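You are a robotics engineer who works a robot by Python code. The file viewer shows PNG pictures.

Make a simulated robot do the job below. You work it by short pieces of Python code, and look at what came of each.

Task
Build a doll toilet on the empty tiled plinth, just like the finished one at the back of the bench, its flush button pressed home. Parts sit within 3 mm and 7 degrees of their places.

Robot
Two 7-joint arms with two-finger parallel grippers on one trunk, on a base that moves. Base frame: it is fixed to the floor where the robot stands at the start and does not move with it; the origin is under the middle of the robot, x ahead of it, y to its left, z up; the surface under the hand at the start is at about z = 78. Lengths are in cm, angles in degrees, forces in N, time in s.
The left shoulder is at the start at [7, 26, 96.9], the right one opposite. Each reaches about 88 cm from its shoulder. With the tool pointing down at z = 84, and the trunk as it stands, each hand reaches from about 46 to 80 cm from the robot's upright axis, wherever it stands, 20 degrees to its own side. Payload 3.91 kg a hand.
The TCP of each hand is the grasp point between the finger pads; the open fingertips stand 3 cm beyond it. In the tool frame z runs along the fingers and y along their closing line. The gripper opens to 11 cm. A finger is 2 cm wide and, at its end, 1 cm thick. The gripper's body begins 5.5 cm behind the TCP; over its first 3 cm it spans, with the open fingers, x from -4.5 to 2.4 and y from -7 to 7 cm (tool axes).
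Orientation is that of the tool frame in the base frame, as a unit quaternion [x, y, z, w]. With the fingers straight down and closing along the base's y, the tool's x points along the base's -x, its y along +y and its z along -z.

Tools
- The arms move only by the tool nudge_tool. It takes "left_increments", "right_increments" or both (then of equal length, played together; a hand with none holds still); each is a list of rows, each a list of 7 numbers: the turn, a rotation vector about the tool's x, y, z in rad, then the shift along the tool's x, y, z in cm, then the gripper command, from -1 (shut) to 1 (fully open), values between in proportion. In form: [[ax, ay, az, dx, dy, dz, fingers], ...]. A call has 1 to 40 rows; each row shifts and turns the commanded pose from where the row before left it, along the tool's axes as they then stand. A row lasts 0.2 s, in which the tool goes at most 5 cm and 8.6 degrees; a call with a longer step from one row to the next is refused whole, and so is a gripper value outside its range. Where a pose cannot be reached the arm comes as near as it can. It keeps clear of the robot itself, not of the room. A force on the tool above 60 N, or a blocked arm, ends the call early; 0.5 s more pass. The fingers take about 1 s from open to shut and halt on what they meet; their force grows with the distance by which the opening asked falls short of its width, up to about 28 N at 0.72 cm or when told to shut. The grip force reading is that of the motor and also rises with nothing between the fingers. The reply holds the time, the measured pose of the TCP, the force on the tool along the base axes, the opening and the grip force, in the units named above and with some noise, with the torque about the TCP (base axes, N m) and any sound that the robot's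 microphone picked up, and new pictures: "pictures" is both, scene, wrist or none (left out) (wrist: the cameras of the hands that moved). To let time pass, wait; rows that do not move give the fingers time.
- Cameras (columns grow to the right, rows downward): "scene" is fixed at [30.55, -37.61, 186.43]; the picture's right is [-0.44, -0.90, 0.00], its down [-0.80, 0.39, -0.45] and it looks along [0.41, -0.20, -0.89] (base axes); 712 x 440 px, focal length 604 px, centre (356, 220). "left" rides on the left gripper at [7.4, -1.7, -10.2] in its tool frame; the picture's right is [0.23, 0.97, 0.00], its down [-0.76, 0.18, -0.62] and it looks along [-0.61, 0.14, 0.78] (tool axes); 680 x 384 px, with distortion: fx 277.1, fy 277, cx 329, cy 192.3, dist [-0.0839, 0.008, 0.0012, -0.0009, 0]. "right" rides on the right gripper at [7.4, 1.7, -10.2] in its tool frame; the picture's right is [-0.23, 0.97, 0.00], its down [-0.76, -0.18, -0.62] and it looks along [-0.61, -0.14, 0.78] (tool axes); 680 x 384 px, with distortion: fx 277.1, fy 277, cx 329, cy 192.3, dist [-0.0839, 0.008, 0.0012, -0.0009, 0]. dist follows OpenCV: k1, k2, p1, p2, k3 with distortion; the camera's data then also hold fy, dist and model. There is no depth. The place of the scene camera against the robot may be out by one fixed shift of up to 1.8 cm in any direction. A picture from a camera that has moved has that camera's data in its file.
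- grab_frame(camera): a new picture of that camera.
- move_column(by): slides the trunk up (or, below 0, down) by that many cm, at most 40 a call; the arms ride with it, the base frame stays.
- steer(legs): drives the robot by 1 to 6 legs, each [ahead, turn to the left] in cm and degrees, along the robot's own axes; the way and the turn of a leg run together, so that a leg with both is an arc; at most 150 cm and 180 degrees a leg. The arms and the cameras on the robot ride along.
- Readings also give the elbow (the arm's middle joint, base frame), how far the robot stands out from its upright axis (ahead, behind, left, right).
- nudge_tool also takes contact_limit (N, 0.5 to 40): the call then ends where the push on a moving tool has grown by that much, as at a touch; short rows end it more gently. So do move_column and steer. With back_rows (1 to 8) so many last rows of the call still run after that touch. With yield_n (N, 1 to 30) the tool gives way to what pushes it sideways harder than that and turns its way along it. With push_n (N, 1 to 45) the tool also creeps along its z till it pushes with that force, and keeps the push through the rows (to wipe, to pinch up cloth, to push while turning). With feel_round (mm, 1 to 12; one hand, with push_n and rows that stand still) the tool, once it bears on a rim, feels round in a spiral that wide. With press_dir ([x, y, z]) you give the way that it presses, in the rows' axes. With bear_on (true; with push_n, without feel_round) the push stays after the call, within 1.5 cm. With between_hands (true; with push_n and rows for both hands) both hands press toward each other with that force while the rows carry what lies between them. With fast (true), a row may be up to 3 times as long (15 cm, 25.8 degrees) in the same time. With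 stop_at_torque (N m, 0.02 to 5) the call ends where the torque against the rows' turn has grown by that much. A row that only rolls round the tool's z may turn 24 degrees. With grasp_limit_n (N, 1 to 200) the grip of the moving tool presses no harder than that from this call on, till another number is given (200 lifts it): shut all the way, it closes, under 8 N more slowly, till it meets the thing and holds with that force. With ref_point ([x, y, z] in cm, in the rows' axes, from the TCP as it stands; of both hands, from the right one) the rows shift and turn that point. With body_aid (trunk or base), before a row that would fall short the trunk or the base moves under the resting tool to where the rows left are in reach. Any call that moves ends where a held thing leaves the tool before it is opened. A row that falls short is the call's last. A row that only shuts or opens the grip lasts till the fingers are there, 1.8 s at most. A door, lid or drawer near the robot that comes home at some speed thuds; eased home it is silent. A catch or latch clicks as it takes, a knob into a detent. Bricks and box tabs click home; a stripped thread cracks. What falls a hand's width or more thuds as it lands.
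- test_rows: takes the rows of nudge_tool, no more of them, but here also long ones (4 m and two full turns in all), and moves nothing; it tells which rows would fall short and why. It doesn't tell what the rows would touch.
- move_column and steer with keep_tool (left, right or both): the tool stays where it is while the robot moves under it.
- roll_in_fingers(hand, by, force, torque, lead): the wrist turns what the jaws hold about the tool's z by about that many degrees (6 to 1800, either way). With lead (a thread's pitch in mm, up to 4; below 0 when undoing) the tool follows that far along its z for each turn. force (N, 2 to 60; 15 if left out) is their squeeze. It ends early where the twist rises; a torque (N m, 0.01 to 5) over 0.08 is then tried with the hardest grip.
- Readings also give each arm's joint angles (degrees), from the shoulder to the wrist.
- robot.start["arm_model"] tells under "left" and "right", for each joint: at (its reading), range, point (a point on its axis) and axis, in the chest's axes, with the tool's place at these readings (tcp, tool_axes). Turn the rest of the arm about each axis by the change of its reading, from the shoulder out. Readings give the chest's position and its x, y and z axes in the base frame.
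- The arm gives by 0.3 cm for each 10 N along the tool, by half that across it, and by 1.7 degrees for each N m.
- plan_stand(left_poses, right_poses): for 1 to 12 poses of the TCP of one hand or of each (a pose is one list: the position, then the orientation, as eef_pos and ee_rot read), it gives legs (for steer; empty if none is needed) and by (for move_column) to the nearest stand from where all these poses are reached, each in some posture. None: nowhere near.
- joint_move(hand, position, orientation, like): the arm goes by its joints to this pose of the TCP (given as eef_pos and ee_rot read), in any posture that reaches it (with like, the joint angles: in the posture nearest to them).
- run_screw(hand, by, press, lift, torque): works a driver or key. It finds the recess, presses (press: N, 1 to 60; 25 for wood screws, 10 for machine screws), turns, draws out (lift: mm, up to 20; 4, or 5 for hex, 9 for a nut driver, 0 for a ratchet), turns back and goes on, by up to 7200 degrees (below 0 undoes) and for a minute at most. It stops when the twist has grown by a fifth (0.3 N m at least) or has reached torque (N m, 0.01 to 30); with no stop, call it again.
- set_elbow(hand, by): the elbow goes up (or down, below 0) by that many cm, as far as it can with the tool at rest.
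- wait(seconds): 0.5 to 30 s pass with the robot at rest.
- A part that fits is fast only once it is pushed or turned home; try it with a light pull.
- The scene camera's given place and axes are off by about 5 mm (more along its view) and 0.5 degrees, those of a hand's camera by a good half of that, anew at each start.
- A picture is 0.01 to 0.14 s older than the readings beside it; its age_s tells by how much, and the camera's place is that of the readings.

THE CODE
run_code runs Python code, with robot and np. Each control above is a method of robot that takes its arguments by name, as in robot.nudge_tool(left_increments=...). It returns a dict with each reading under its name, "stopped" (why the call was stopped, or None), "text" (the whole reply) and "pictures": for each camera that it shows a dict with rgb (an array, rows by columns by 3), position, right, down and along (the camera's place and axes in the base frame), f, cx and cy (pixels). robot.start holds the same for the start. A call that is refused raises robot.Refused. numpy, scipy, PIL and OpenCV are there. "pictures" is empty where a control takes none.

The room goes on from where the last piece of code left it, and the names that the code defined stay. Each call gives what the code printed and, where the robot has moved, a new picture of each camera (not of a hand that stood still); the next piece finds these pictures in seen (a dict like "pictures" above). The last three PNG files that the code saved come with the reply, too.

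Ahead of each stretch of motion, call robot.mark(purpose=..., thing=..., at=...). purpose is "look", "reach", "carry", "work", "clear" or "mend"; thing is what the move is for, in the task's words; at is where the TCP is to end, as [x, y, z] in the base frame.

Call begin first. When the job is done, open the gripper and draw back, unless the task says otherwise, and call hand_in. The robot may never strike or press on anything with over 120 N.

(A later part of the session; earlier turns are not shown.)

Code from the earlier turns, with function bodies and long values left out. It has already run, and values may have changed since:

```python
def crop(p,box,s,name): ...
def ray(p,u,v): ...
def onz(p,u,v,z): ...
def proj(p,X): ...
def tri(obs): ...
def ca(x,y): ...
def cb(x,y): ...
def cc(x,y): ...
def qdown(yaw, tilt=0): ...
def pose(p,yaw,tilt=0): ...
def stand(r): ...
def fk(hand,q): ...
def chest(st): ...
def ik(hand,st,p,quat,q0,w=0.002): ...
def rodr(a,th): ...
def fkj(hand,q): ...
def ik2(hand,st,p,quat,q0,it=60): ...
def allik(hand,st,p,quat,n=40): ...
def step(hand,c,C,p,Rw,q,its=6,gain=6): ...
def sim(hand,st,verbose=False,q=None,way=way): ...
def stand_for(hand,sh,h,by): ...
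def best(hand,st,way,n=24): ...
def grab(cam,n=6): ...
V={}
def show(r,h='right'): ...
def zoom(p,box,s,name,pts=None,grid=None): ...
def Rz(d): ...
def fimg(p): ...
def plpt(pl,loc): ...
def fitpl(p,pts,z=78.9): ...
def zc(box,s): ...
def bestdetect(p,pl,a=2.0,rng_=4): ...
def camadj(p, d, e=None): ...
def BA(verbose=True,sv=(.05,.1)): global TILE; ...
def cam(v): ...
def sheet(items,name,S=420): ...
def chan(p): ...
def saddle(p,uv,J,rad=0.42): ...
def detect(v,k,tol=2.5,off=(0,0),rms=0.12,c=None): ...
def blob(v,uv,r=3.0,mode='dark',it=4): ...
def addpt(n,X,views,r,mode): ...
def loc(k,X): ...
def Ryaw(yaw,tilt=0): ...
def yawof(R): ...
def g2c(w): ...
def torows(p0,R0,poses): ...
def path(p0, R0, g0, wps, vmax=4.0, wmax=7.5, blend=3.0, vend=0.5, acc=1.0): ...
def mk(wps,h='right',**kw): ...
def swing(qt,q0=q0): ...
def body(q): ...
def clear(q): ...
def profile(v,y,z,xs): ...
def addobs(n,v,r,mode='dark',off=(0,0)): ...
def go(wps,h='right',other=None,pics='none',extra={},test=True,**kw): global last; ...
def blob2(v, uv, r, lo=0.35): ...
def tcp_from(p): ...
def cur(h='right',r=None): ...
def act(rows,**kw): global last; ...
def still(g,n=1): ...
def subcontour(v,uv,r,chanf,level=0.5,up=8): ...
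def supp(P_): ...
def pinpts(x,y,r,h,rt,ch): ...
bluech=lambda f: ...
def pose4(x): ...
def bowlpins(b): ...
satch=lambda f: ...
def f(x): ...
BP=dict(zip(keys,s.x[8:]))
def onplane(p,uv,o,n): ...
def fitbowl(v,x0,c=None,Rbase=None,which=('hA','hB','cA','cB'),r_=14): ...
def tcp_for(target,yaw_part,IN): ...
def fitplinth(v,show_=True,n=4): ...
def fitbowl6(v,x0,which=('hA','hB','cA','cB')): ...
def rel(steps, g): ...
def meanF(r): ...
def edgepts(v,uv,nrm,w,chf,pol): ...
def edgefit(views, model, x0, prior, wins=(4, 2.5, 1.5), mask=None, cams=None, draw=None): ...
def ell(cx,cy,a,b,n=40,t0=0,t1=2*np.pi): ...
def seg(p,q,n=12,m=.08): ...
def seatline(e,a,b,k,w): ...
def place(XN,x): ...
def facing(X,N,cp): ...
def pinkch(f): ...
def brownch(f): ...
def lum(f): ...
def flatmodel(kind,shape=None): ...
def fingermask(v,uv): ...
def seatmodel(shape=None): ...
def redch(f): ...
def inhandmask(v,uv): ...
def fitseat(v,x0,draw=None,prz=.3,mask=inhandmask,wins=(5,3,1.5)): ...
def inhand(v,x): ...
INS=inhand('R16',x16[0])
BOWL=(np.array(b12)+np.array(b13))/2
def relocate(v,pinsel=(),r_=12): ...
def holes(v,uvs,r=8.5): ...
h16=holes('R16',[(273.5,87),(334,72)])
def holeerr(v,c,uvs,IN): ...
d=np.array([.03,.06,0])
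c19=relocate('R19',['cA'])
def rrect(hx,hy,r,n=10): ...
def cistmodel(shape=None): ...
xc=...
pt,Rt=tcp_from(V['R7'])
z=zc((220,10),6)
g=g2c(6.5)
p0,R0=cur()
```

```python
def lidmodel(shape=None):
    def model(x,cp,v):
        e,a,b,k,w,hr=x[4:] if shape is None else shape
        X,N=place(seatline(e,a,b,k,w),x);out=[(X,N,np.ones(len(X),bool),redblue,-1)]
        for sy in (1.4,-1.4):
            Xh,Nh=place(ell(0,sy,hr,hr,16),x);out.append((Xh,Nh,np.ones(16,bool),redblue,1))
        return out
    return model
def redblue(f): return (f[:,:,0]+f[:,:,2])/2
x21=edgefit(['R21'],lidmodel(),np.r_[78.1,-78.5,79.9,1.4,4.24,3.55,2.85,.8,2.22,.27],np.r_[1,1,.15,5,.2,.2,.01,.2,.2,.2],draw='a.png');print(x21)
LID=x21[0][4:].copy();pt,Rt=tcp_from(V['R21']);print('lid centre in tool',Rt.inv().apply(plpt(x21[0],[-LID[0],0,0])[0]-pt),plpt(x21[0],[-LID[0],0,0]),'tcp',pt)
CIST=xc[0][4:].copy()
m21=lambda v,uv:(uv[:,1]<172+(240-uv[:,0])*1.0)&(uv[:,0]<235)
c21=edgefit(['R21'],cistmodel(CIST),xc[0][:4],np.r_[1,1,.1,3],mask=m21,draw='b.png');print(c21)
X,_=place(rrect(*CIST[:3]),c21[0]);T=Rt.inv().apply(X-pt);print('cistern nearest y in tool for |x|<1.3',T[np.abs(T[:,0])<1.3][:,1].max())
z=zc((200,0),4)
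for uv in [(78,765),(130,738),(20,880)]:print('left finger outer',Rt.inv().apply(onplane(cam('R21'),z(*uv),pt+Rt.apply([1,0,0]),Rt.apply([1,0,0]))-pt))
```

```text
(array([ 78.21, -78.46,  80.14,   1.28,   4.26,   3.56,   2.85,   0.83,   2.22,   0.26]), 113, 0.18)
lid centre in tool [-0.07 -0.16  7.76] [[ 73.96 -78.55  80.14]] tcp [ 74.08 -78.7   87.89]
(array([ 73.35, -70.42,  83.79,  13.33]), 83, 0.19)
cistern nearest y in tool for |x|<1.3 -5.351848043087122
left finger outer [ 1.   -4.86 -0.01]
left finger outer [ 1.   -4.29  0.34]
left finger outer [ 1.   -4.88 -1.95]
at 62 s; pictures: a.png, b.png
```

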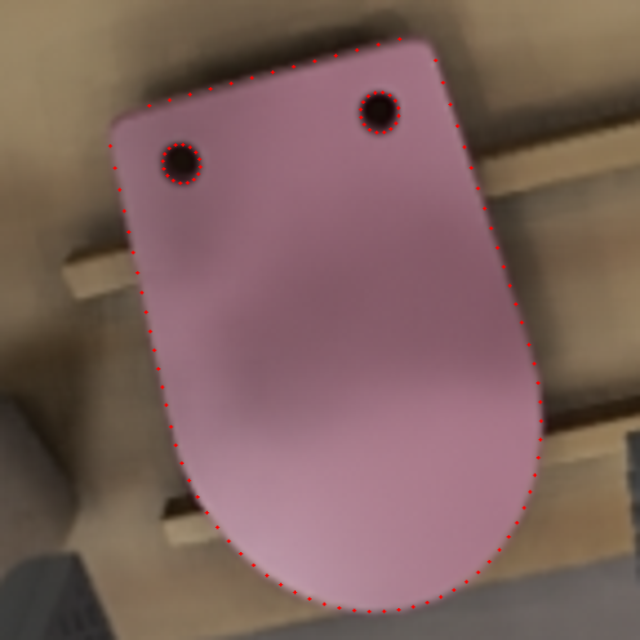

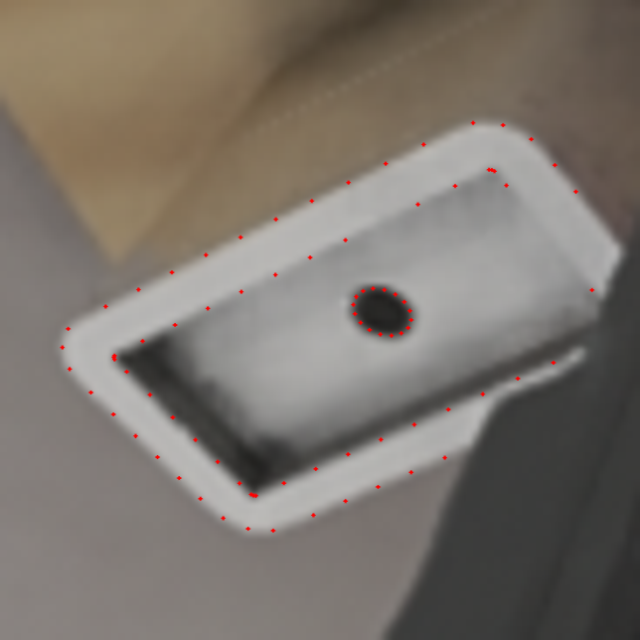

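```python
d=np.array([0.0,.13,0]);g=g2c(6.5)
r=act(rel([(d+[0,0,-z_],.2,[0,-.3,0]) for z_ in [.8,2,3.2,4.3,5.1,5.5]],g),contact_limit=3)
V['R22']=grab('right',3)
pt,Rt=tcp_from(V['R22'])
def fitlid(v,x0,prz=.3,draw=None,c=None): return edgefit([v],lidmodel(LID),x0,np.r_[1,1,prz,5],wins=(5,3,1.5),draw=draw,mask=inhandmask,cams={v:c})
x22=fitlid('R22',np.r_[78.17,-78.46,80.0,1.3]);print(x22,'in tool',Rt.inv().apply(x22[0][:3]-pt))
if r['stopped'] is None:
    r=act(still(-1)+still(-1,1))
    V['R23']=grab('right',5);x23=fitlid('R23',x22[0],draw='a.png');INL=inhand('R23',x23[0]);print(x23,INL[0])
```

```text
rows 6 TCP [ 74.24 -78.61  82.4 ] yaw 181.61 z-axis [ 0.08 -0.43]
stopped: None | t 64.9
   eef_pos [73.97, -78.52, 82.46]
   ee_rot [1.0, 0.014, 0.001, 0.003]
   contact_force [-0.2, -0.2, 0.4]
   moment [-0.01, -0.01, 0.01]
   grip_width 6.49
   finger_force 0.1
   joint angles [102.9, 67.5, -125.9, 105.0, -65.8, -1.7, -39.9]
   elbow [58.85, -93.53, 118.79]
   ["right joints allow a turn about the tool's z of: [210.0, -130.0]", 'robot x, y, heading: [19.21, -42.44, 16.1]']
(array([ 78.3 , -78.53,  80.15,   1.57]), 77, 0.34) in tool [4.06 0.03 2.26]
rows 2 TCP [ 74.21 -78.59  82.37] yaw 181.61 z-axis [ 0.11 -0.43]
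stopped: None | t 66.0
   eef_pos [73.95, -78.51, 82.44]
   ee_rot [1.0, 0.014, 0.001, 0.003]
   contact_force [0.3, -0.8, 0.5]
   moment [-0.02, -0.07, -0.01]
   grip_width 5.68
   finger_force 28.3
   joint angles [102.8, 67.5, -125.9, 105.1, -65.7, -1.8, -39.8]
   elbow [58.85, -93.53, 118.79]
   ["right joints allow a turn about the tool's z of: [210.0, -130.0]", 'robot x, y, heading: [19.21, -42.44, 16.1]']
(array([ 78.34, -78.57,  80.15,   1.52]), 81, 0.46) [4.12 0.08 2.24]
at 66 s; pictures: scene, right, a.png
```

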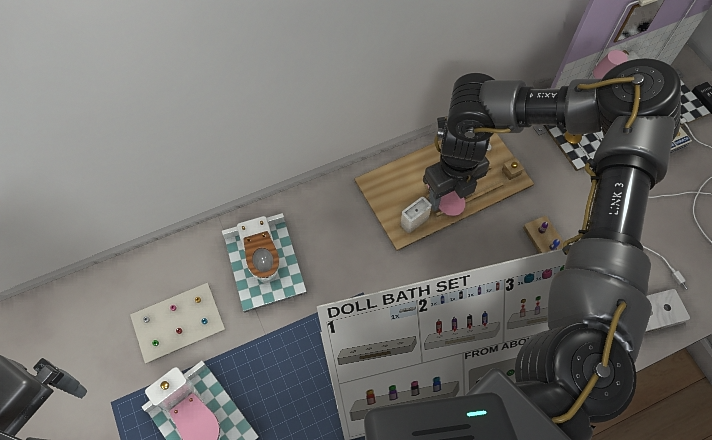

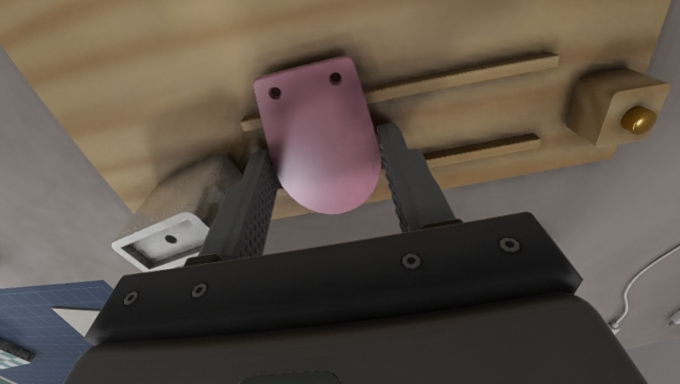

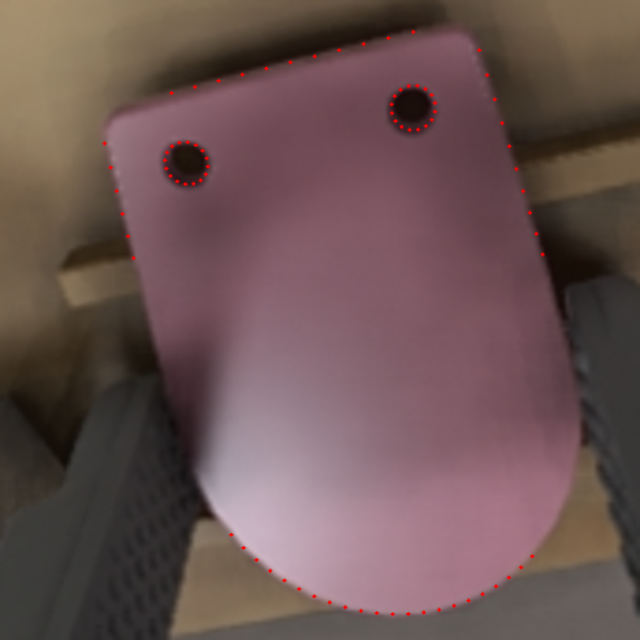

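```python
h23=holes('R23',[(274.5,93.5),(335.5,78.5)],9);c=cam('R23')
for zz in (79.9,80.0,80.15): H=np.array([onz(c,*uv,zz) for uv in h23]);print(zz,np.linalg.norm(H[0]-H[1]),H.mean(0))
zz=80.1;H=np.array([onz(c,*uv,zz) for uv in h23]);INL=inhand('R23',np.r_[H.mean(0),x23[0][3]]);print(INL[0])
pT,RT=tcp_for(BOWL[:3]+[0,0,.85],BOWL[3],INL);print(pT,yawof(RT))
p0,R0=cur()
robot.mark(purpose='carry',thing='pink seat lid',at=[float(x) for x in pT])
wps=[(p0+[0,0,7],R0,-1),(p0+[0,4,10.2],Ryaw(181),-1),(pT+[0,-4,3.4],RT,-1),(pT+[0,0,2.9],RT,-1),(pT+[0,0,1.5],RT,-1)]
r=act(mk(wps,vmax=3.2,blend=1.3,acc=.55)+still(-1,1))
V['R24']=grab('right',5);c24=relocate('R24',['cA']);e,yw=holeerr('R24',c24,h23,INL)
zoom(V['R24'],(230,0,400,130),7,'a.png',pts=np.vstack([h23,proj(c24,plpt(BOWL,[[0,1.4,1.2],[0,-1.4,1.2]]))]),grid=10)
```

```text
79.9 2.830888425303509 [ 78.27 -78.52  79.9 ]
80.0 2.808562094882541 [ 78.3  -78.53  80.  ]
80.15 2.7750725992510747 [ 78.34 -78.55  80.15]
[4.11 0.06 2.28]
[ 75.67 -40.17  89.17] 172.30469176331303
rows 21 TCP [ 75.58 -40.18  90.84] yaw 172.13 z-axis [-0.09 -0.42]
stopped: None | t 70.3
   eef_pos [75.5, -40.2, 90.89]
   ee_rot [0.998, -0.068, 0.001, 0.003]
   contact_force [-0.2, 0.2, -1.0]
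   moment [0.01, 0.02, 0.0]
   grip_width 5.68
   finger_force 28.2
   joint angles [103.3, 15.5, -112.3, 92.7, -71.2, 11.9, 10.5]
   elbow [70.21, -62.17, 124.31]
   ["right joints allow a turn about the tool's z of: [160.0, -190.0]", 'robot x, y, heading: [19.21, -42.44, 16.1]']
relocate R24 4 [-0.02 -0.06 -0.05 -0.04 -0.06  0.05] rms 0.06 [0.3]
hole mid - pin mid [-0.03 -0.02  2.51] yaw -0.23
at 70 s; pictures: scene, right, a.png
```

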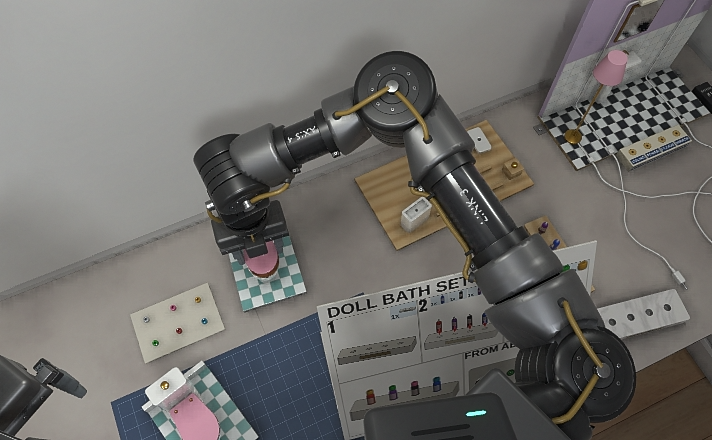

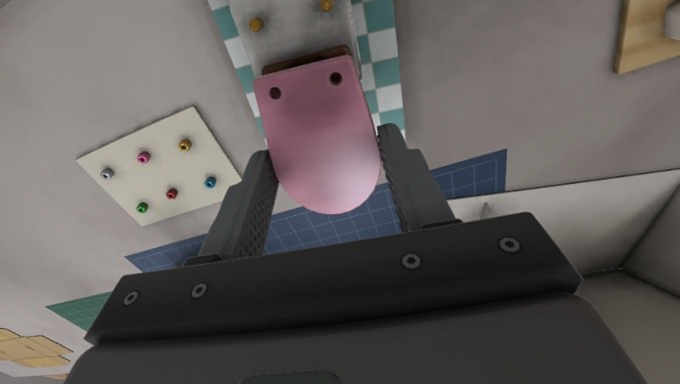

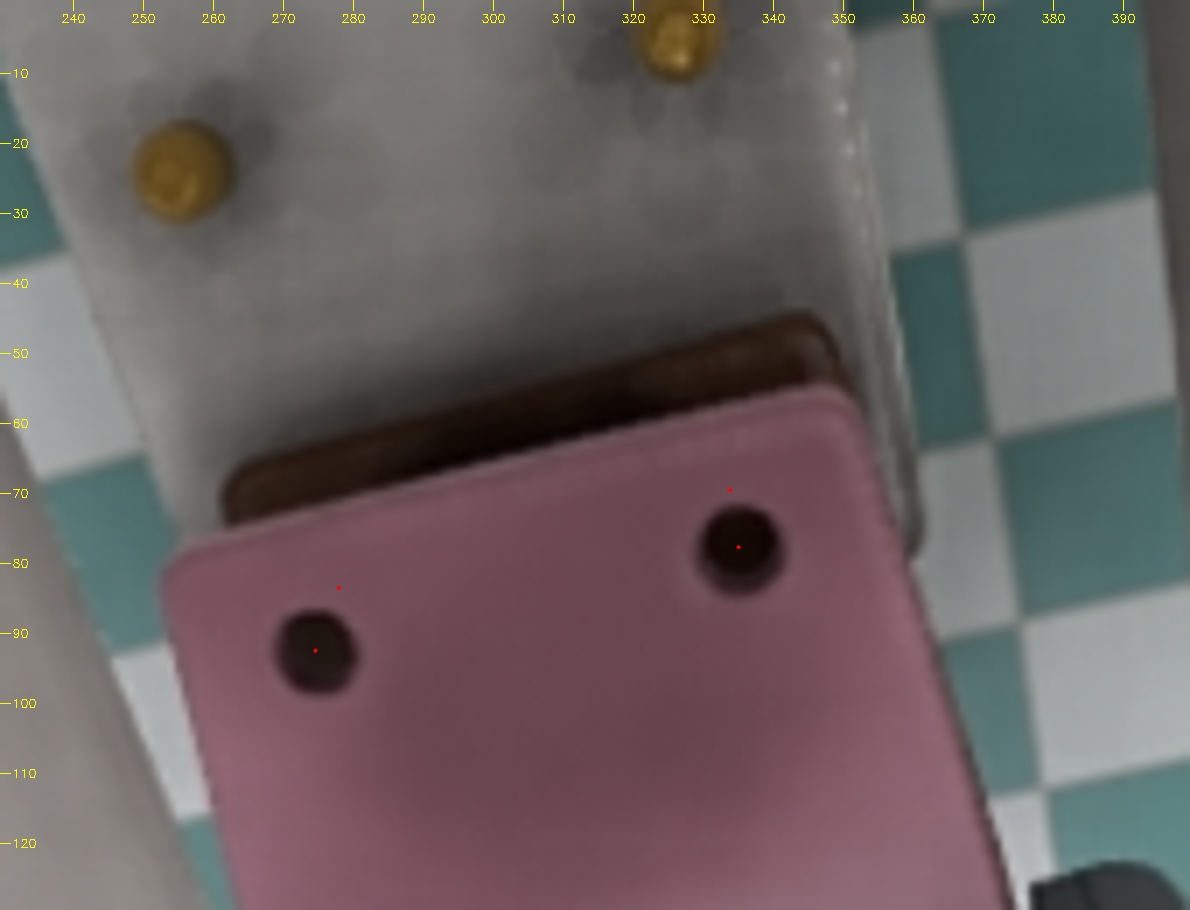

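```python
d=np.array([.04,.02,0])
r=act(rel([(d+[0,0,-z_],.1) for z_ in [.3,.6,.8,1.0,1.17,1.3,1.42,1.54,1.66,1.78,1.9,2.02]],-1),contact_limit=3.5)
V['R25']=grab('right',5);c25=relocate('R25',['cA']);e,yw=holeerr('R25',c25,h23,INL)
zoom(V['R25'],(220,0,420,225),5,'a.png',pts=h23,grid=10)
```

```text
rows 12 TCP [ 75.65 -40.24  89.4 ] yaw 172.17 z-axis [-0.11 -0.39]
stopped: stopped in row 10 (right hand): the force on the tool changed by as much as was asked; the commanded pose now lies on the row's line, as far along as the tool got | t 72.8
   eef_pos [75.6, -40.17, 89.32]
   ee_rot [0.998, -0.068, 0.001, 0.004]
   contact_force [0.8, 0.0, 1.6]
   moment [-0.02, 0.03, -0.03]
   grip_width 5.68
   finger_force 28.1
   joint angles [101.8, 15.3, -112.8, 92.0, -70.5, 10.6, 10.1]
   elbow [70.3, -61.83, 123.2]
   ["right joints allow a turn about the tool's z of: [160.0, -190.0]", 'robot x, y, heading: [19.21, -42.44, 16.1]', "stopped in row 10 (right hand): the force on the tool changed by as much as was asked; the commanded pose now lies on the row's line, as far along as the tool got"]
relocate R25 3 [-0.09 -0.01 -0.02 -0.07 -0.03  0.03] rms 0.02 [0.27]
hole mid - pin mid [0.01 0.01 1.07] yaw -0.15
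at 73 s; pictures: scene, right, a.png
```

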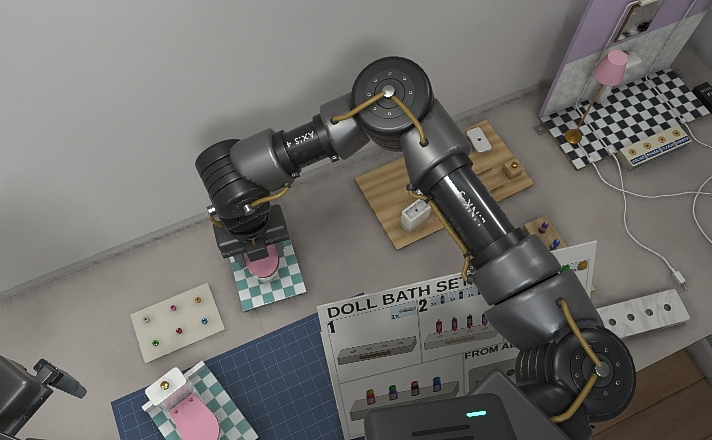

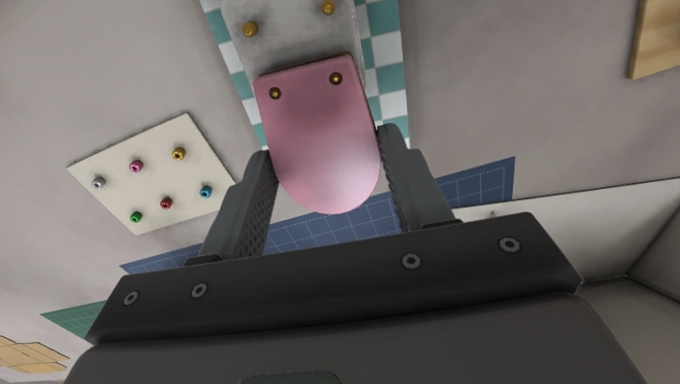

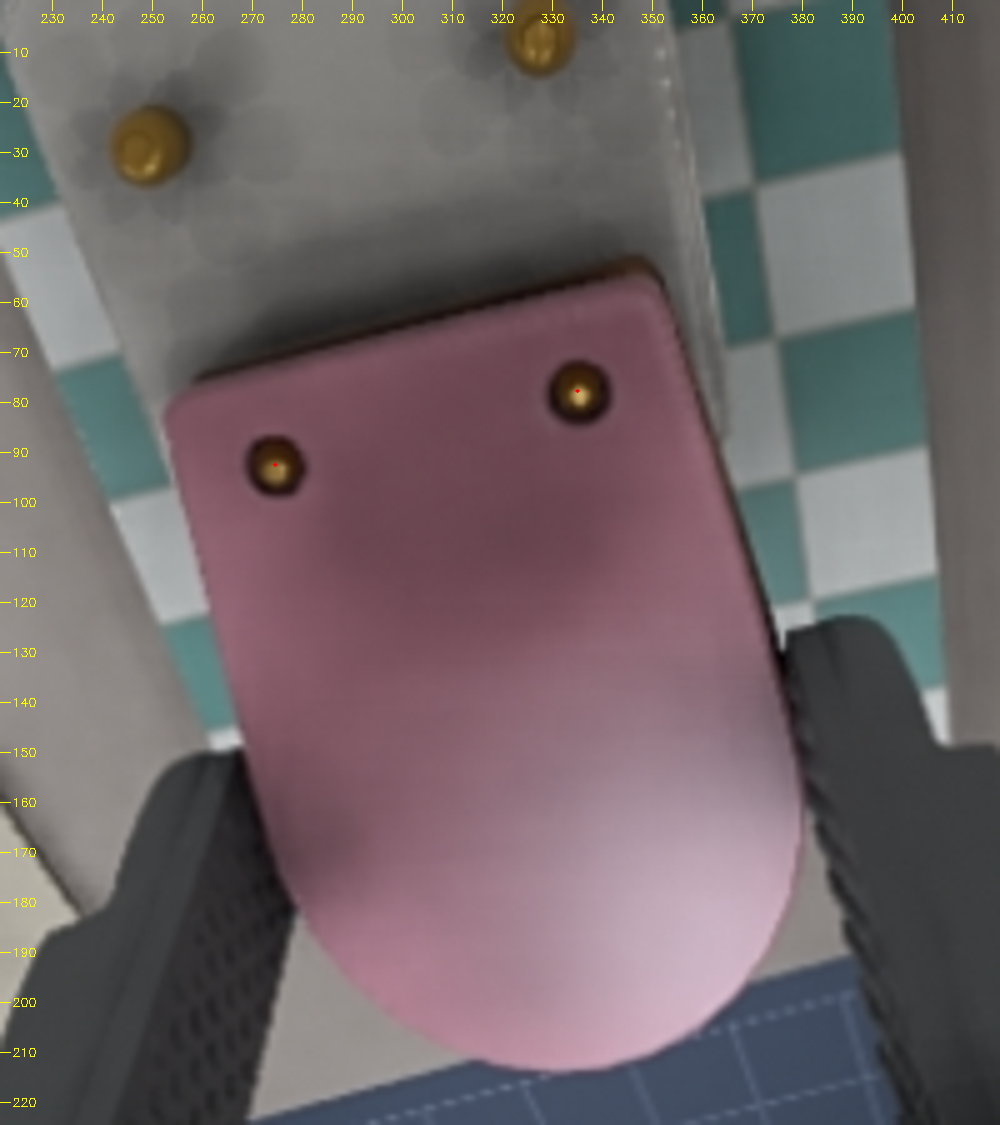

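```python
robot.mark(purpose='clear',thing='pink seat lid',at=[75.65,-40.24,92.5])
g=g2c(6.8)
r=act(still(g))
V['R26']=grab('right',4);c26=relocate('R26',['cA'])
x26=fitlid('R26',np.r_[BOWL[:3]+[0,0,.9],BOWL[3]],c=c26);print('lid rel bowl',x26[0]-BOWL,x26[1:])
p0,R0=cur();g2=g2c(5.2)
robot.mark(purpose='reach',thing='cistern',at=[73.3,-70.47,84.2])
rows=mk([(p0+[0,0,3.4],R0,g),(p0+[-.3,-6,3.4],Ryaw(160),g),([73.3,-68,92],Ryaw(106),g2),([73.3,-70.47,90.5],Ryaw(103.4),g2),([73.3,-70.47,88.3],Ryaw(103.4),g2)],vmax=3.8,blend=1.3)+still(g2)
t=robot.test_rows(right_increments=rows)['text'];print(t)
if 'short' not in t:
    r=act(rows);V['R27']=grab('right',5);zoom(V['R27'],(220,40,440,240),5,'a.png',grid=10)
```

```text
rows 1 TCP [ 75.61 -40.15  89.38] yaw 172.05 z-axis [-0.05 -0.43]
stopped: None | t 73.3
   eef_pos [75.52, -40.11, 89.31]
   ee_rot [0.998, -0.068, 0.001, 0.004]
   contact_force [0.0, -0.6, 0.4]
   moment [0.01, 0.0, 0.01]
   grip_width 6.78
   finger_force 0.2
   joint angles [101.7, 15.2, -112.8, 92.1, -70.5, 10.6, 10.3]
   elbow [70.52, -61.79, 123.38]
   ["right joints allow a turn about the tool's z of: [160.0, -190.0]", 'robot x, y, heading: [19.21, -42.44, 16.1]']
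relocate R26 3 [-0.05 -0.   -0.   -0.08 -0.02  0.02] rms 0.04 [0.29]
lid rel bowl [ 0.04 -0.03  0.9  -1.39] (66, 0.44)
every row is in reach
rows 15 TCP [ 73.44 -70.56  88.02] yaw 103.91 z-axis [0.19 0.59]
stopped: None | t 76.6
   eef_pos [73.4, -70.58, 87.97]
   ee_rot [0.788, -0.616, -0.001, -0.004]
   contact_force [0.0, -0.1, 0.5]
   moment [-0.03, 0.0, -0.03]
   grip_width 5.21
   finger_force 0.0
   joint angles [110.2, 59.8, -124.5, 114.5, -70.1, 2.3, 54.3]
   elbow [61.55, -89.86, 122.57]
   ["right joints allow a turn about the tool's z of: [120.0, -230.0]", 'robot x, y, heading: [19.21, -42.44, 16.1]']
at 77 s; pictures: scene, right, a.png
```

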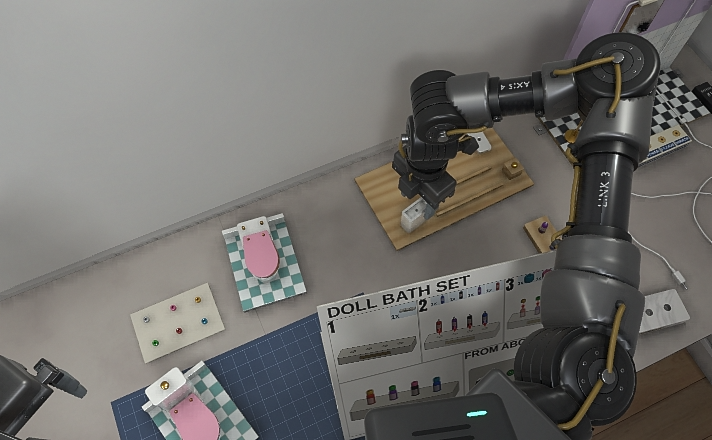

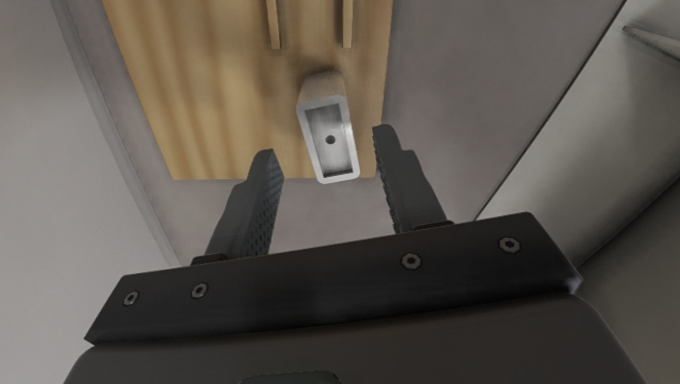

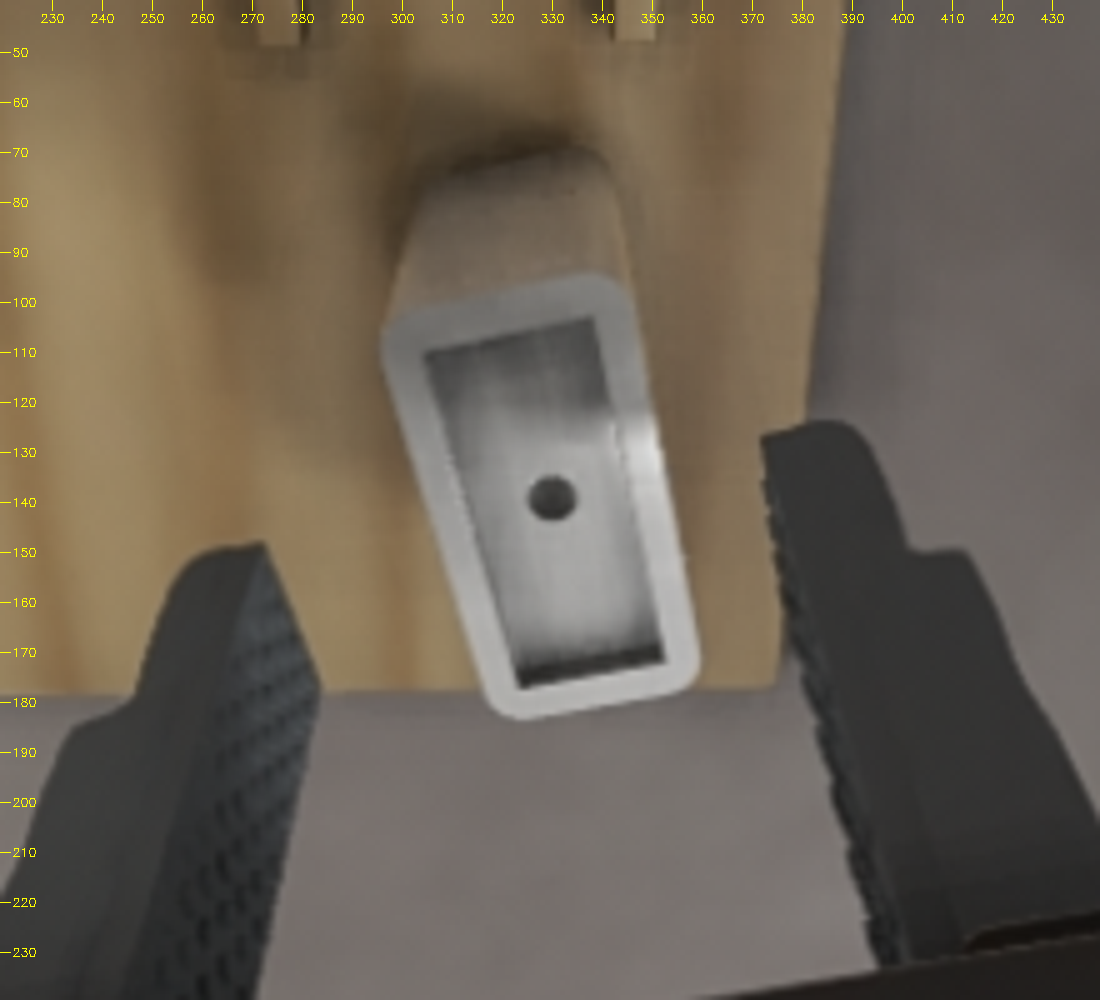

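```python
x27=edgefit(['R27'],cistmodel(),np.r_[73.3,-70.47,83.75,13.4,CIST],np.r_[1,1,.1,5,.2,.01,.2,.2,.2,.2,.1],draw='b.png');print(x27)
CIST=x27[0][4:].copy();CIST0=x27[0][:4].copy()
g2=g2c(4.6)
r=act(mk([(CIST0[:3]+[0,0,.7],Ryaw(CIST0[3]+90),g2)],vmax=2)+still(-1)+still(-1))
V['R28']=grab('right',5)
def cmask(v,uv): return uv[:,1]<255-(uv[:,0]-150)*0.132
x28=edgefit(['R28'],cistmodel(CIST),CIST0,np.r_[1,1,.2,5],draw='a.png',mask=cmask);INC=inhand('R28',x28[0]);print(x28,INC[0])
```

```text
(array([ 73.16, -70.52,  83.69,  13.33,   1.4 ,   2.8 ,   0.52,   0.95,   2.31,   0.5 ,   0.29]), 92, 0.17)
rows 6 TCP [ 73.11 -70.46  84.5 ] yaw 102.98 z-axis [-0.07 -0.21]
stopped: None | t 78.7
   eef_pos [73.12, -70.58, 84.53]
   ee_rot [0.782, -0.623, 0.002, 0.003]
   contact_force [0.0, 0.7, 0.4]
   moment [0.02, 0.0, 0.01]
   grip_width 2.78
   finger_force 28.0
   joint angles [104.6, 58.7, -124.9, 112.9, -66.9, -1.5, 54.8]
   elbow [62.63, -89.0, 120.96]
   ["right joints allow a turn about the tool's z of: [120.0, -230.0]", 'robot x, y, heading: [19.21, -42.44, 16.1]']
(array([ 73.09, -70.52,  83.78,  13.3 ]), 67, 0.21) [0.05 0.03 0.73]
at 79 s; pictures: scene, right, b.png, a.png
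```

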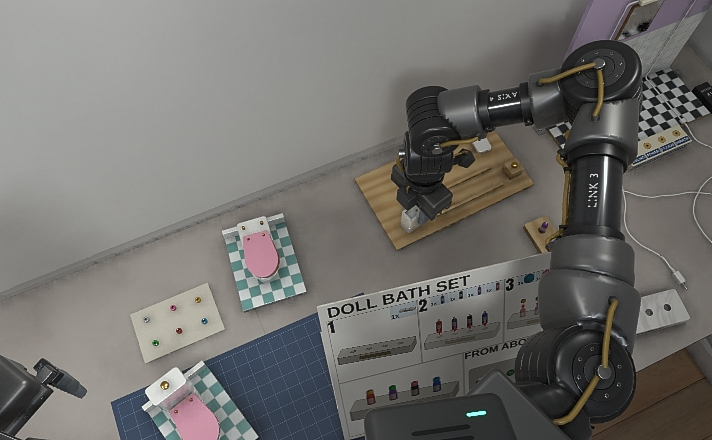

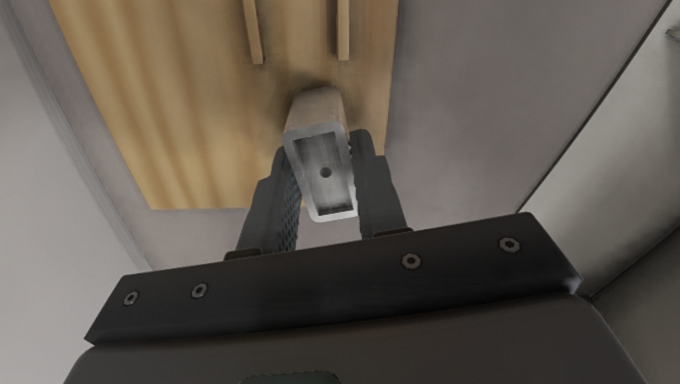

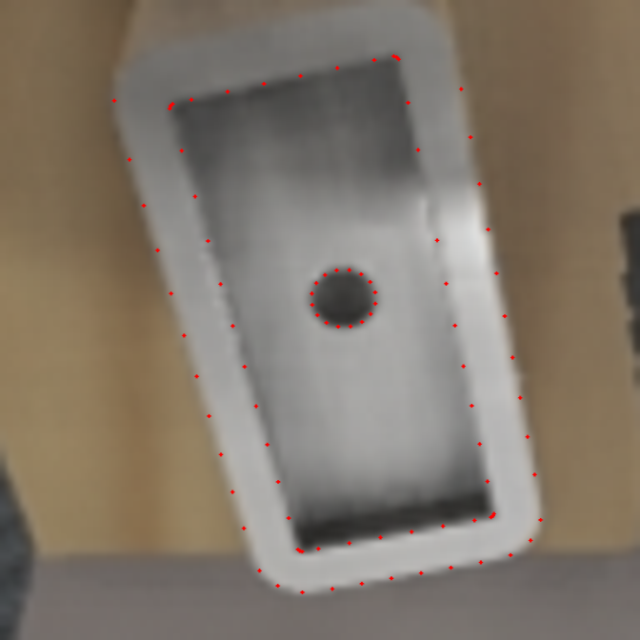

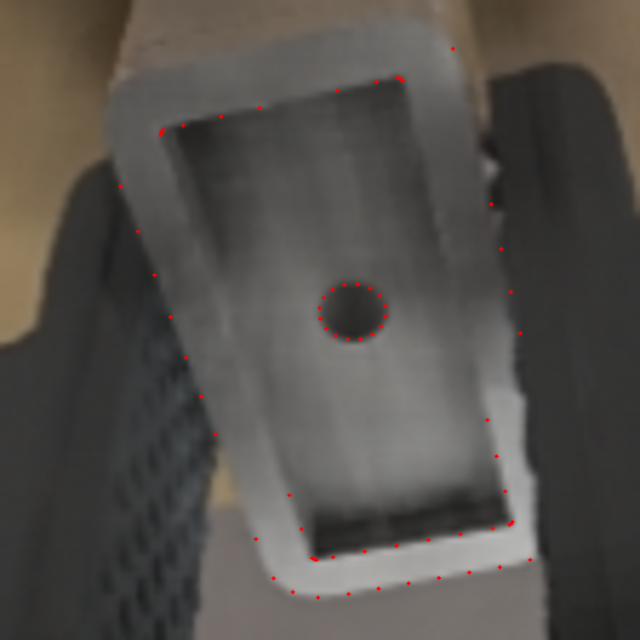

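```python
CH=4.95
CT_=plpt(BOWL,[BP['d'],0,CH])[0];pT,RT=tcp_for(CT_,BOWL[3],INC);print(CT_,pT,yawof(RT))
p0,R0=cur()
robot.mark(purpose='carry',thing='cistern',at=[float(x) for x in pT])
wps=[(p0+[0,0,3.5],R0,-1),(p0+[3,9,10.8],Ryaw(96),-1),(pT+[-.3,-4,3.8],RT,-1),(pT+[0,0,3.0],RT,-1),(pT+[0,0,1.4],RT,-1)]
rows=mk(wps,vmax=3.2,blend=1.5,acc=.55)+still(-1,1);t=robot.test_rows(right_increments=rows)['text'];print(t)
if 'short' not in t:
    r=act(rows);V['R29']=grab('right',5);zoom(V['R29'],(220,0,500,240),4,'a.png',grid=10)
```

```text
[ 82.4  -41.16  91.  ] [ 82.44 -41.11  91.72] 81.89151244762674
every row is in reach
rows 18 TCP [ 82.67 -41.14  93.08] yaw 82.12 z-axis [-0.08 -0.19]
stopped: None | t 82.6
   eef_pos [82.35, -41.18, 93.08]
   ee_rot [-0.657, 0.754, -0.001, -0.002]
   contact_force [-0.3, -0.5, -1.4]
   moment [0.0, -0.02, 0.03]
   grip_width 2.78
   finger_force 28.0
   joint angles [105.7, 13.0, -117.7, 75.8, -70.5, 20.7, 86.4]
   elbow [69.86, -60.93, 125.58]
   ["right joints allow a turn about the tool's z of: [90.0, -270.0]", 'robot x, y, heading: [19.22, -42.44, 16.1]']
at 83 s; pictures: scene, right, a.png
```

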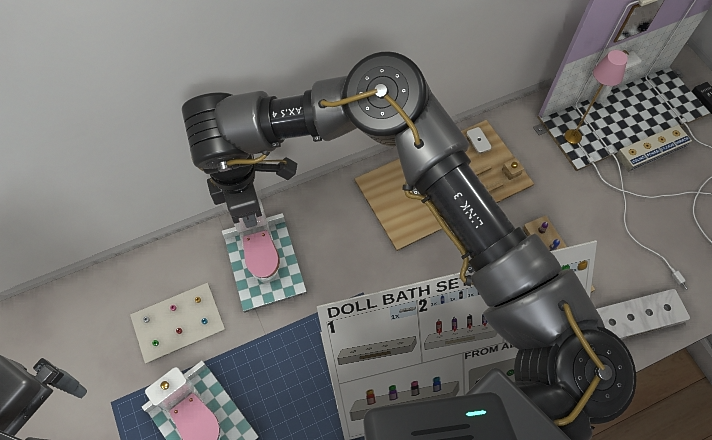

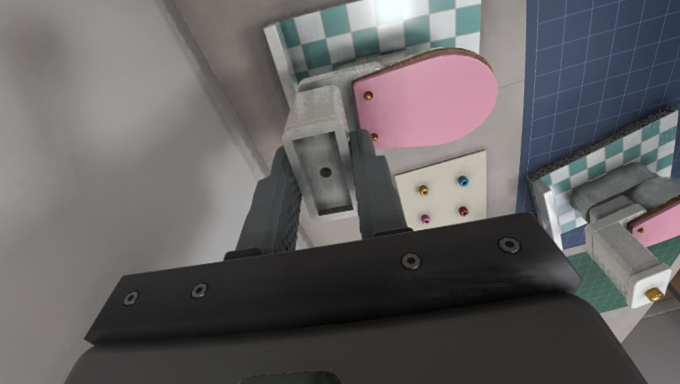

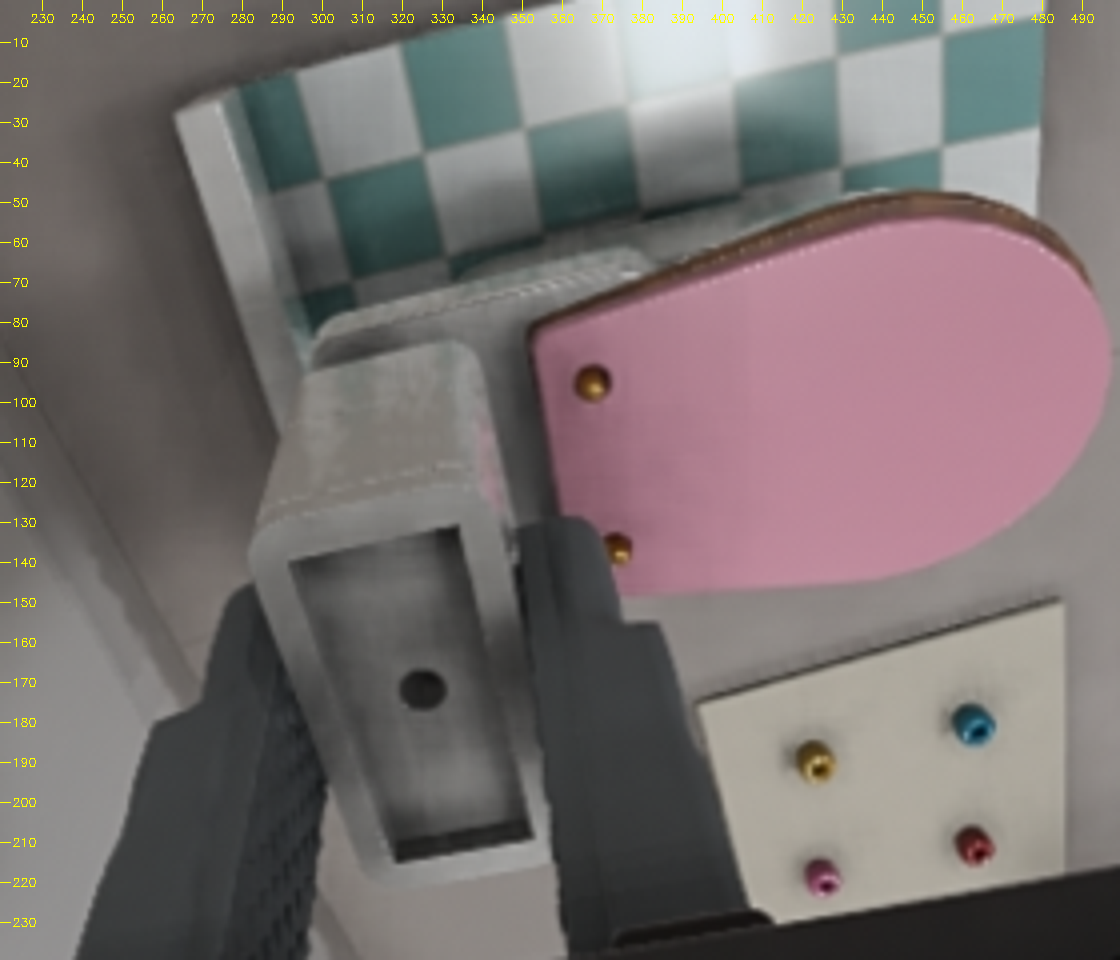

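```python
c29=relocate('R29')
def partpose(v,c,IN):
    pt,Rt=tcp_from(V[v]);c0=cam(v);A=np.c_[c['right'],c['down'],c['along']]@np.c_[c0['right'],c0['down'],c0['along']].T
    X=c['position']+A@(pt+Rt.apply(IN[0])-c0['position']);Rp=A@(Rt*IN[1]).as_matrix();return X,Rp
def inbowl(X): return (np.array(X)-BOWL[:3])@Rz(BOWL[3])
X,Rp=partpose('R29',c29,INC);print('top',inbowl(X),'bottom',inbowl(X-Rp[:,2]*CH),'yaw',np.degrees(np.arctan2(Rp[1,0],Rp[0,0]))-BOWL[3])
x29=edgefit(['R29'],cistmodel(CIST),np.r_[X,BOWL[3]],np.r_[1,1,.05,5],mask=cmask,cams={'R29':c29});print(inbowl(x29[0][:3]),x29[0][3]-BOWL[3],x29[1:])
Xb,_=rrect(1.4,2.8,.52);Xb=Xb@Rp.T+X-Rp[:,2]*CH
pts=np.vstack([proj(c29,plpt(BOWL,[[0,1.4,1.2],[0,-1.4,1.2]])),proj(c29,plpt(BOWL,np.vstack([ell(0,-1.4,.27,.27,10)[0]+[0,0,.9]]))),proj(c29,Xb),proj(c29,plpt(BOWL,rrect(2.7,2.8,.5)[0]+[1.5,0,0]))])
zoom(V['R29'],(280,50,400,160),9,'a.png',pts=pts,grid=10)
zoom(V['R29'],(520,100,680,320),5,'b.png',grid=10)
```

```text
relocate R29 6 [ 0.05  0.08  0.09 -0.05  0.06 -0.06] rms 0.04 []
top [2.89 0.14 6.3 ] bottom [2.89 0.15 1.35] yaw 0.31431305974830526
[2.88 0.12 6.32] 0.24029142745281717 (76, 0.18)
at 83 s; pictures: a.png, b.png
```

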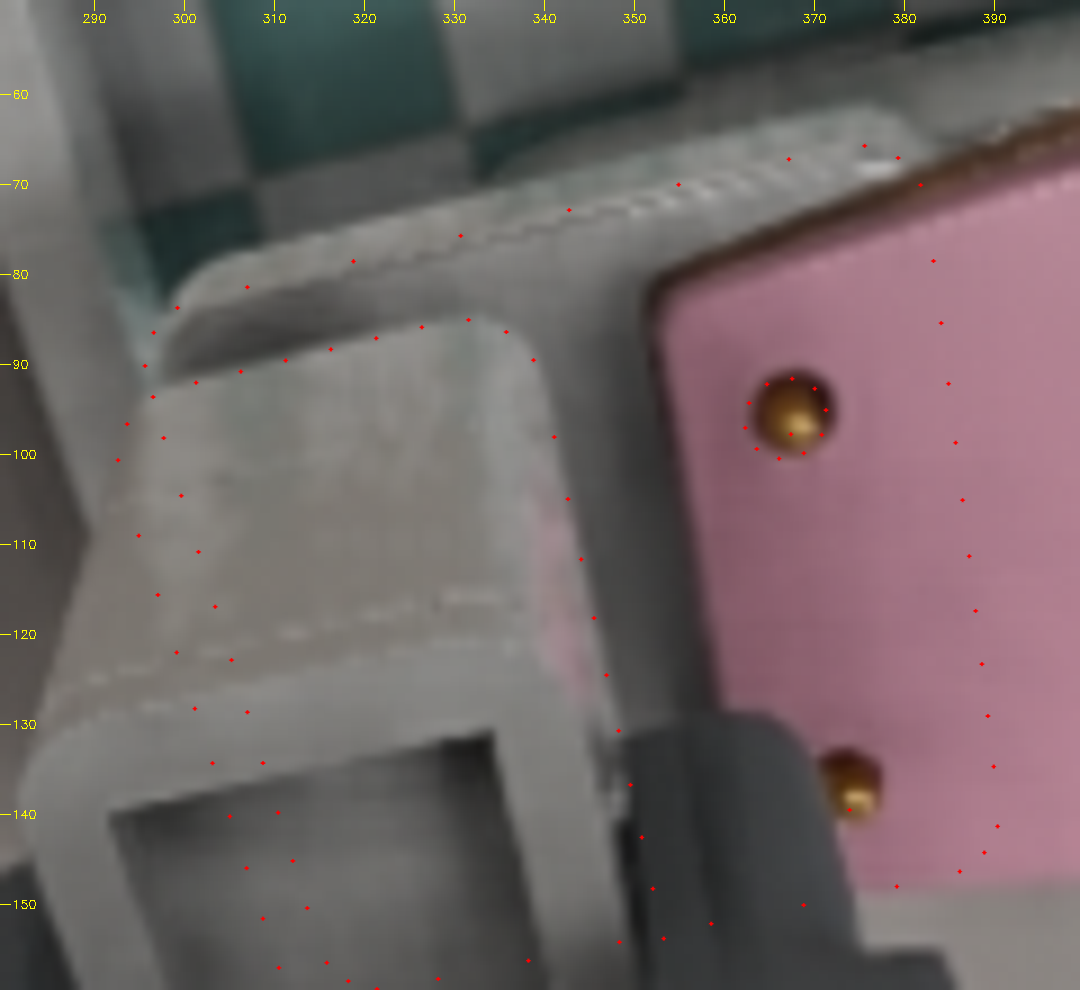

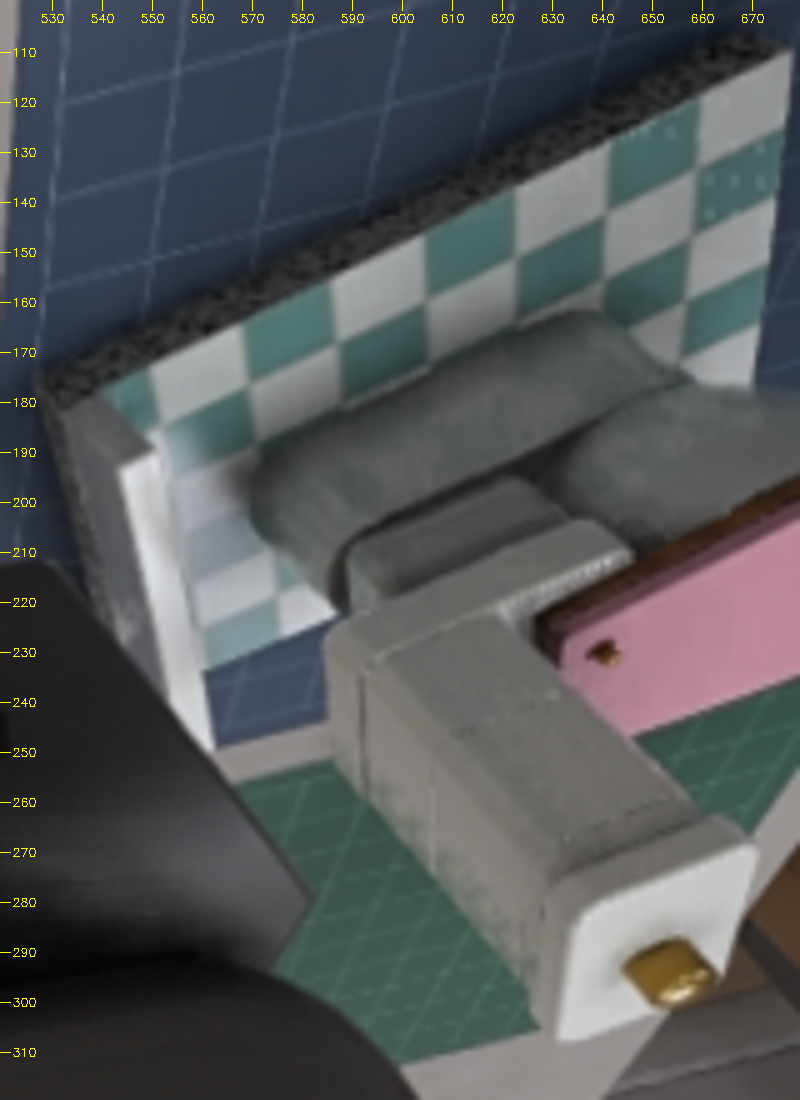

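```python
d=Rz(BOWL[3])@[-.22,-.16,0]
r=act(rel([(d*.7+[0,0,-.2],-.2),(d+[0,0,-.38],-.3)],-1)+still(-1),contact_limit=3)
V['R30']=grab('right',5);c30=relocate('R30')
X,Rp=partpose('R30',c30,INC);print('top',inbowl(X),'bottom',inbowl(X-Rp[:,2]*CH),'yaw',np.degrees(np.arctan2(Rp[1,0],Rp[0,0]))-BOWL[3])
for v,c in [('R29',c29),('R30',c30)]:
    uv=proj(c,plpt(BOWL,[0,-1.4,.9]))[0];b=blob(v,uv,7,'blue');print(v,'near hinge hole',inbowl(onz(c,*b,BOWL[2]+.9)))
```

```text
rows 3 TCP [ 82.35 -41.17  92.74] yaw 81.69 z-axis [ 0.04 -0.19]
stopped: None | t 83.4
   eef_pos [82.18, -41.34, 92.65]
   ee_rot [-0.655, 0.755, -0.001, -0.003]
   contact_force [0.4, -0.5, -1.5]
   moment [0.04, 0.01, 0.0]
   grip_width 2.78
   finger_force 27.7
   joint angles [106.1, 13.2, -118.8, 77.1, -69.2, 20.8, 88.1]
   elbow [69.64, -60.96, 125.73]
   ["right joints allow a turn about the tool's z of: [90.0, -270.0]", 'robot x, y, heading: [19.22, -42.44, 16.1]']
relocate R30 8 [ 0.    0.04  0.01 -0.03  0.03 -0.02] rms 0.06 []
top [ 2.6  -0.03  5.98] bottom [ 2.62 -0.02  1.03] yaw -0.16951837463742336
R29 near hinge hole [-0.07 -1.46  0.9 ]
R30 near hinge hole [-0.08 -1.46  0.9 ]
at 83 s; pictures: scene, right
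```

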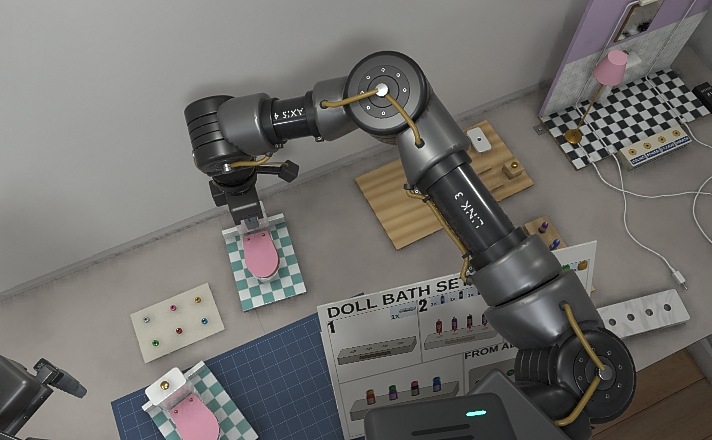

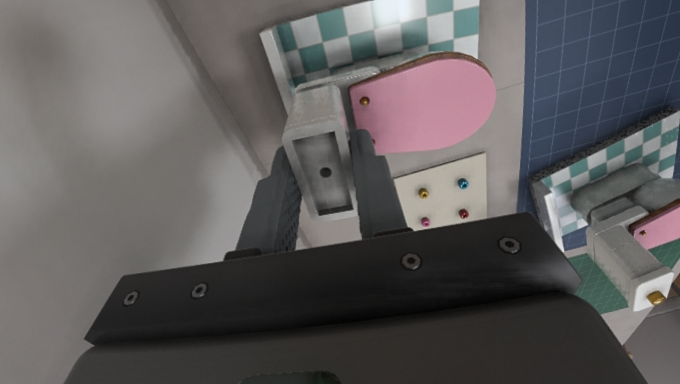

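```python
d=Rz(BOWL[3])@[.03,-.01,0]
r=act(rel([(d+[0,0,-z_],.05) for z_ in [.2,.4,.6,.8,.97,1.14,1.3,1.46,1.6]],-1),contact_limit=7)
V['R31']=grab('right',5);c31=relocate('R31')
X,Rp=partpose('R31',c31,INC);print('top',inbowl(X),'bottom',inbowl(X-Rp[:,2]*CH),'yaw',np.degrees(np.arctan2(Rp[1,0],Rp[0,0]))-BOWL[3])
x31=edgefit(['R31'],cistmodel(CIST),np.r_[X,BOWL[3]],np.r_[1,1,.1,5],mask=cmask,cams={'R31':c31});print(inbowl(x31[0][:3]),x31[0][3]-BOWL[3],x31[1:])
zoom(V['R31'],(260,50,400,170),8,'a.png',grid=10)
```

```text
rows 9 TCP [ 82.27 -41.23  91.7 ] yaw 81.71 z-axis [-0.05 -0.18]
stopped: stopped in row 9 (right hand): the force on the tool changed by as much as was asked; the commanded pose now lies on the row's line, as far along as the tool got | t 85.7
   eef_pos [82.12, -41.24, 91.7]
   ee_rot [-0.655, 0.755, -0.001, -0.003]
   contact_force [0.1, -0.8, -0.4]
   moment [0.06, -0.06, -0.01]
   grip_width 2.78
   finger_force 28.2
   joint angles [104.9, 13.2, -118.8, 76.8, -68.7, 19.9, 87.9]
   elbow [69.97, -60.85, 125.19]
   ["right joints allow a turn about the tool's z of: [90.0, -270.0]", 'robot x, y, heading: [19.22, -42.44, 16.1]', "stopped in row 9 (right hand): the force on the tool changed by as much as was asked; the commanded pose now lies on the row's line, as far along as the tool got"]
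relocate R31 8 [-0.1   0.11  0.06 -0.06 -0.02 -0.05] rms 0.07 []
top [ 2.66 -0.04  4.94] bottom [ 2.68 -0.04 -0.01] yaw -0.15028055803001727
[ 2.66 -0.07  4.97] -0.18754058102185756 (73, 0.17)
at 86 s; pictures: scene, right, a.png
```

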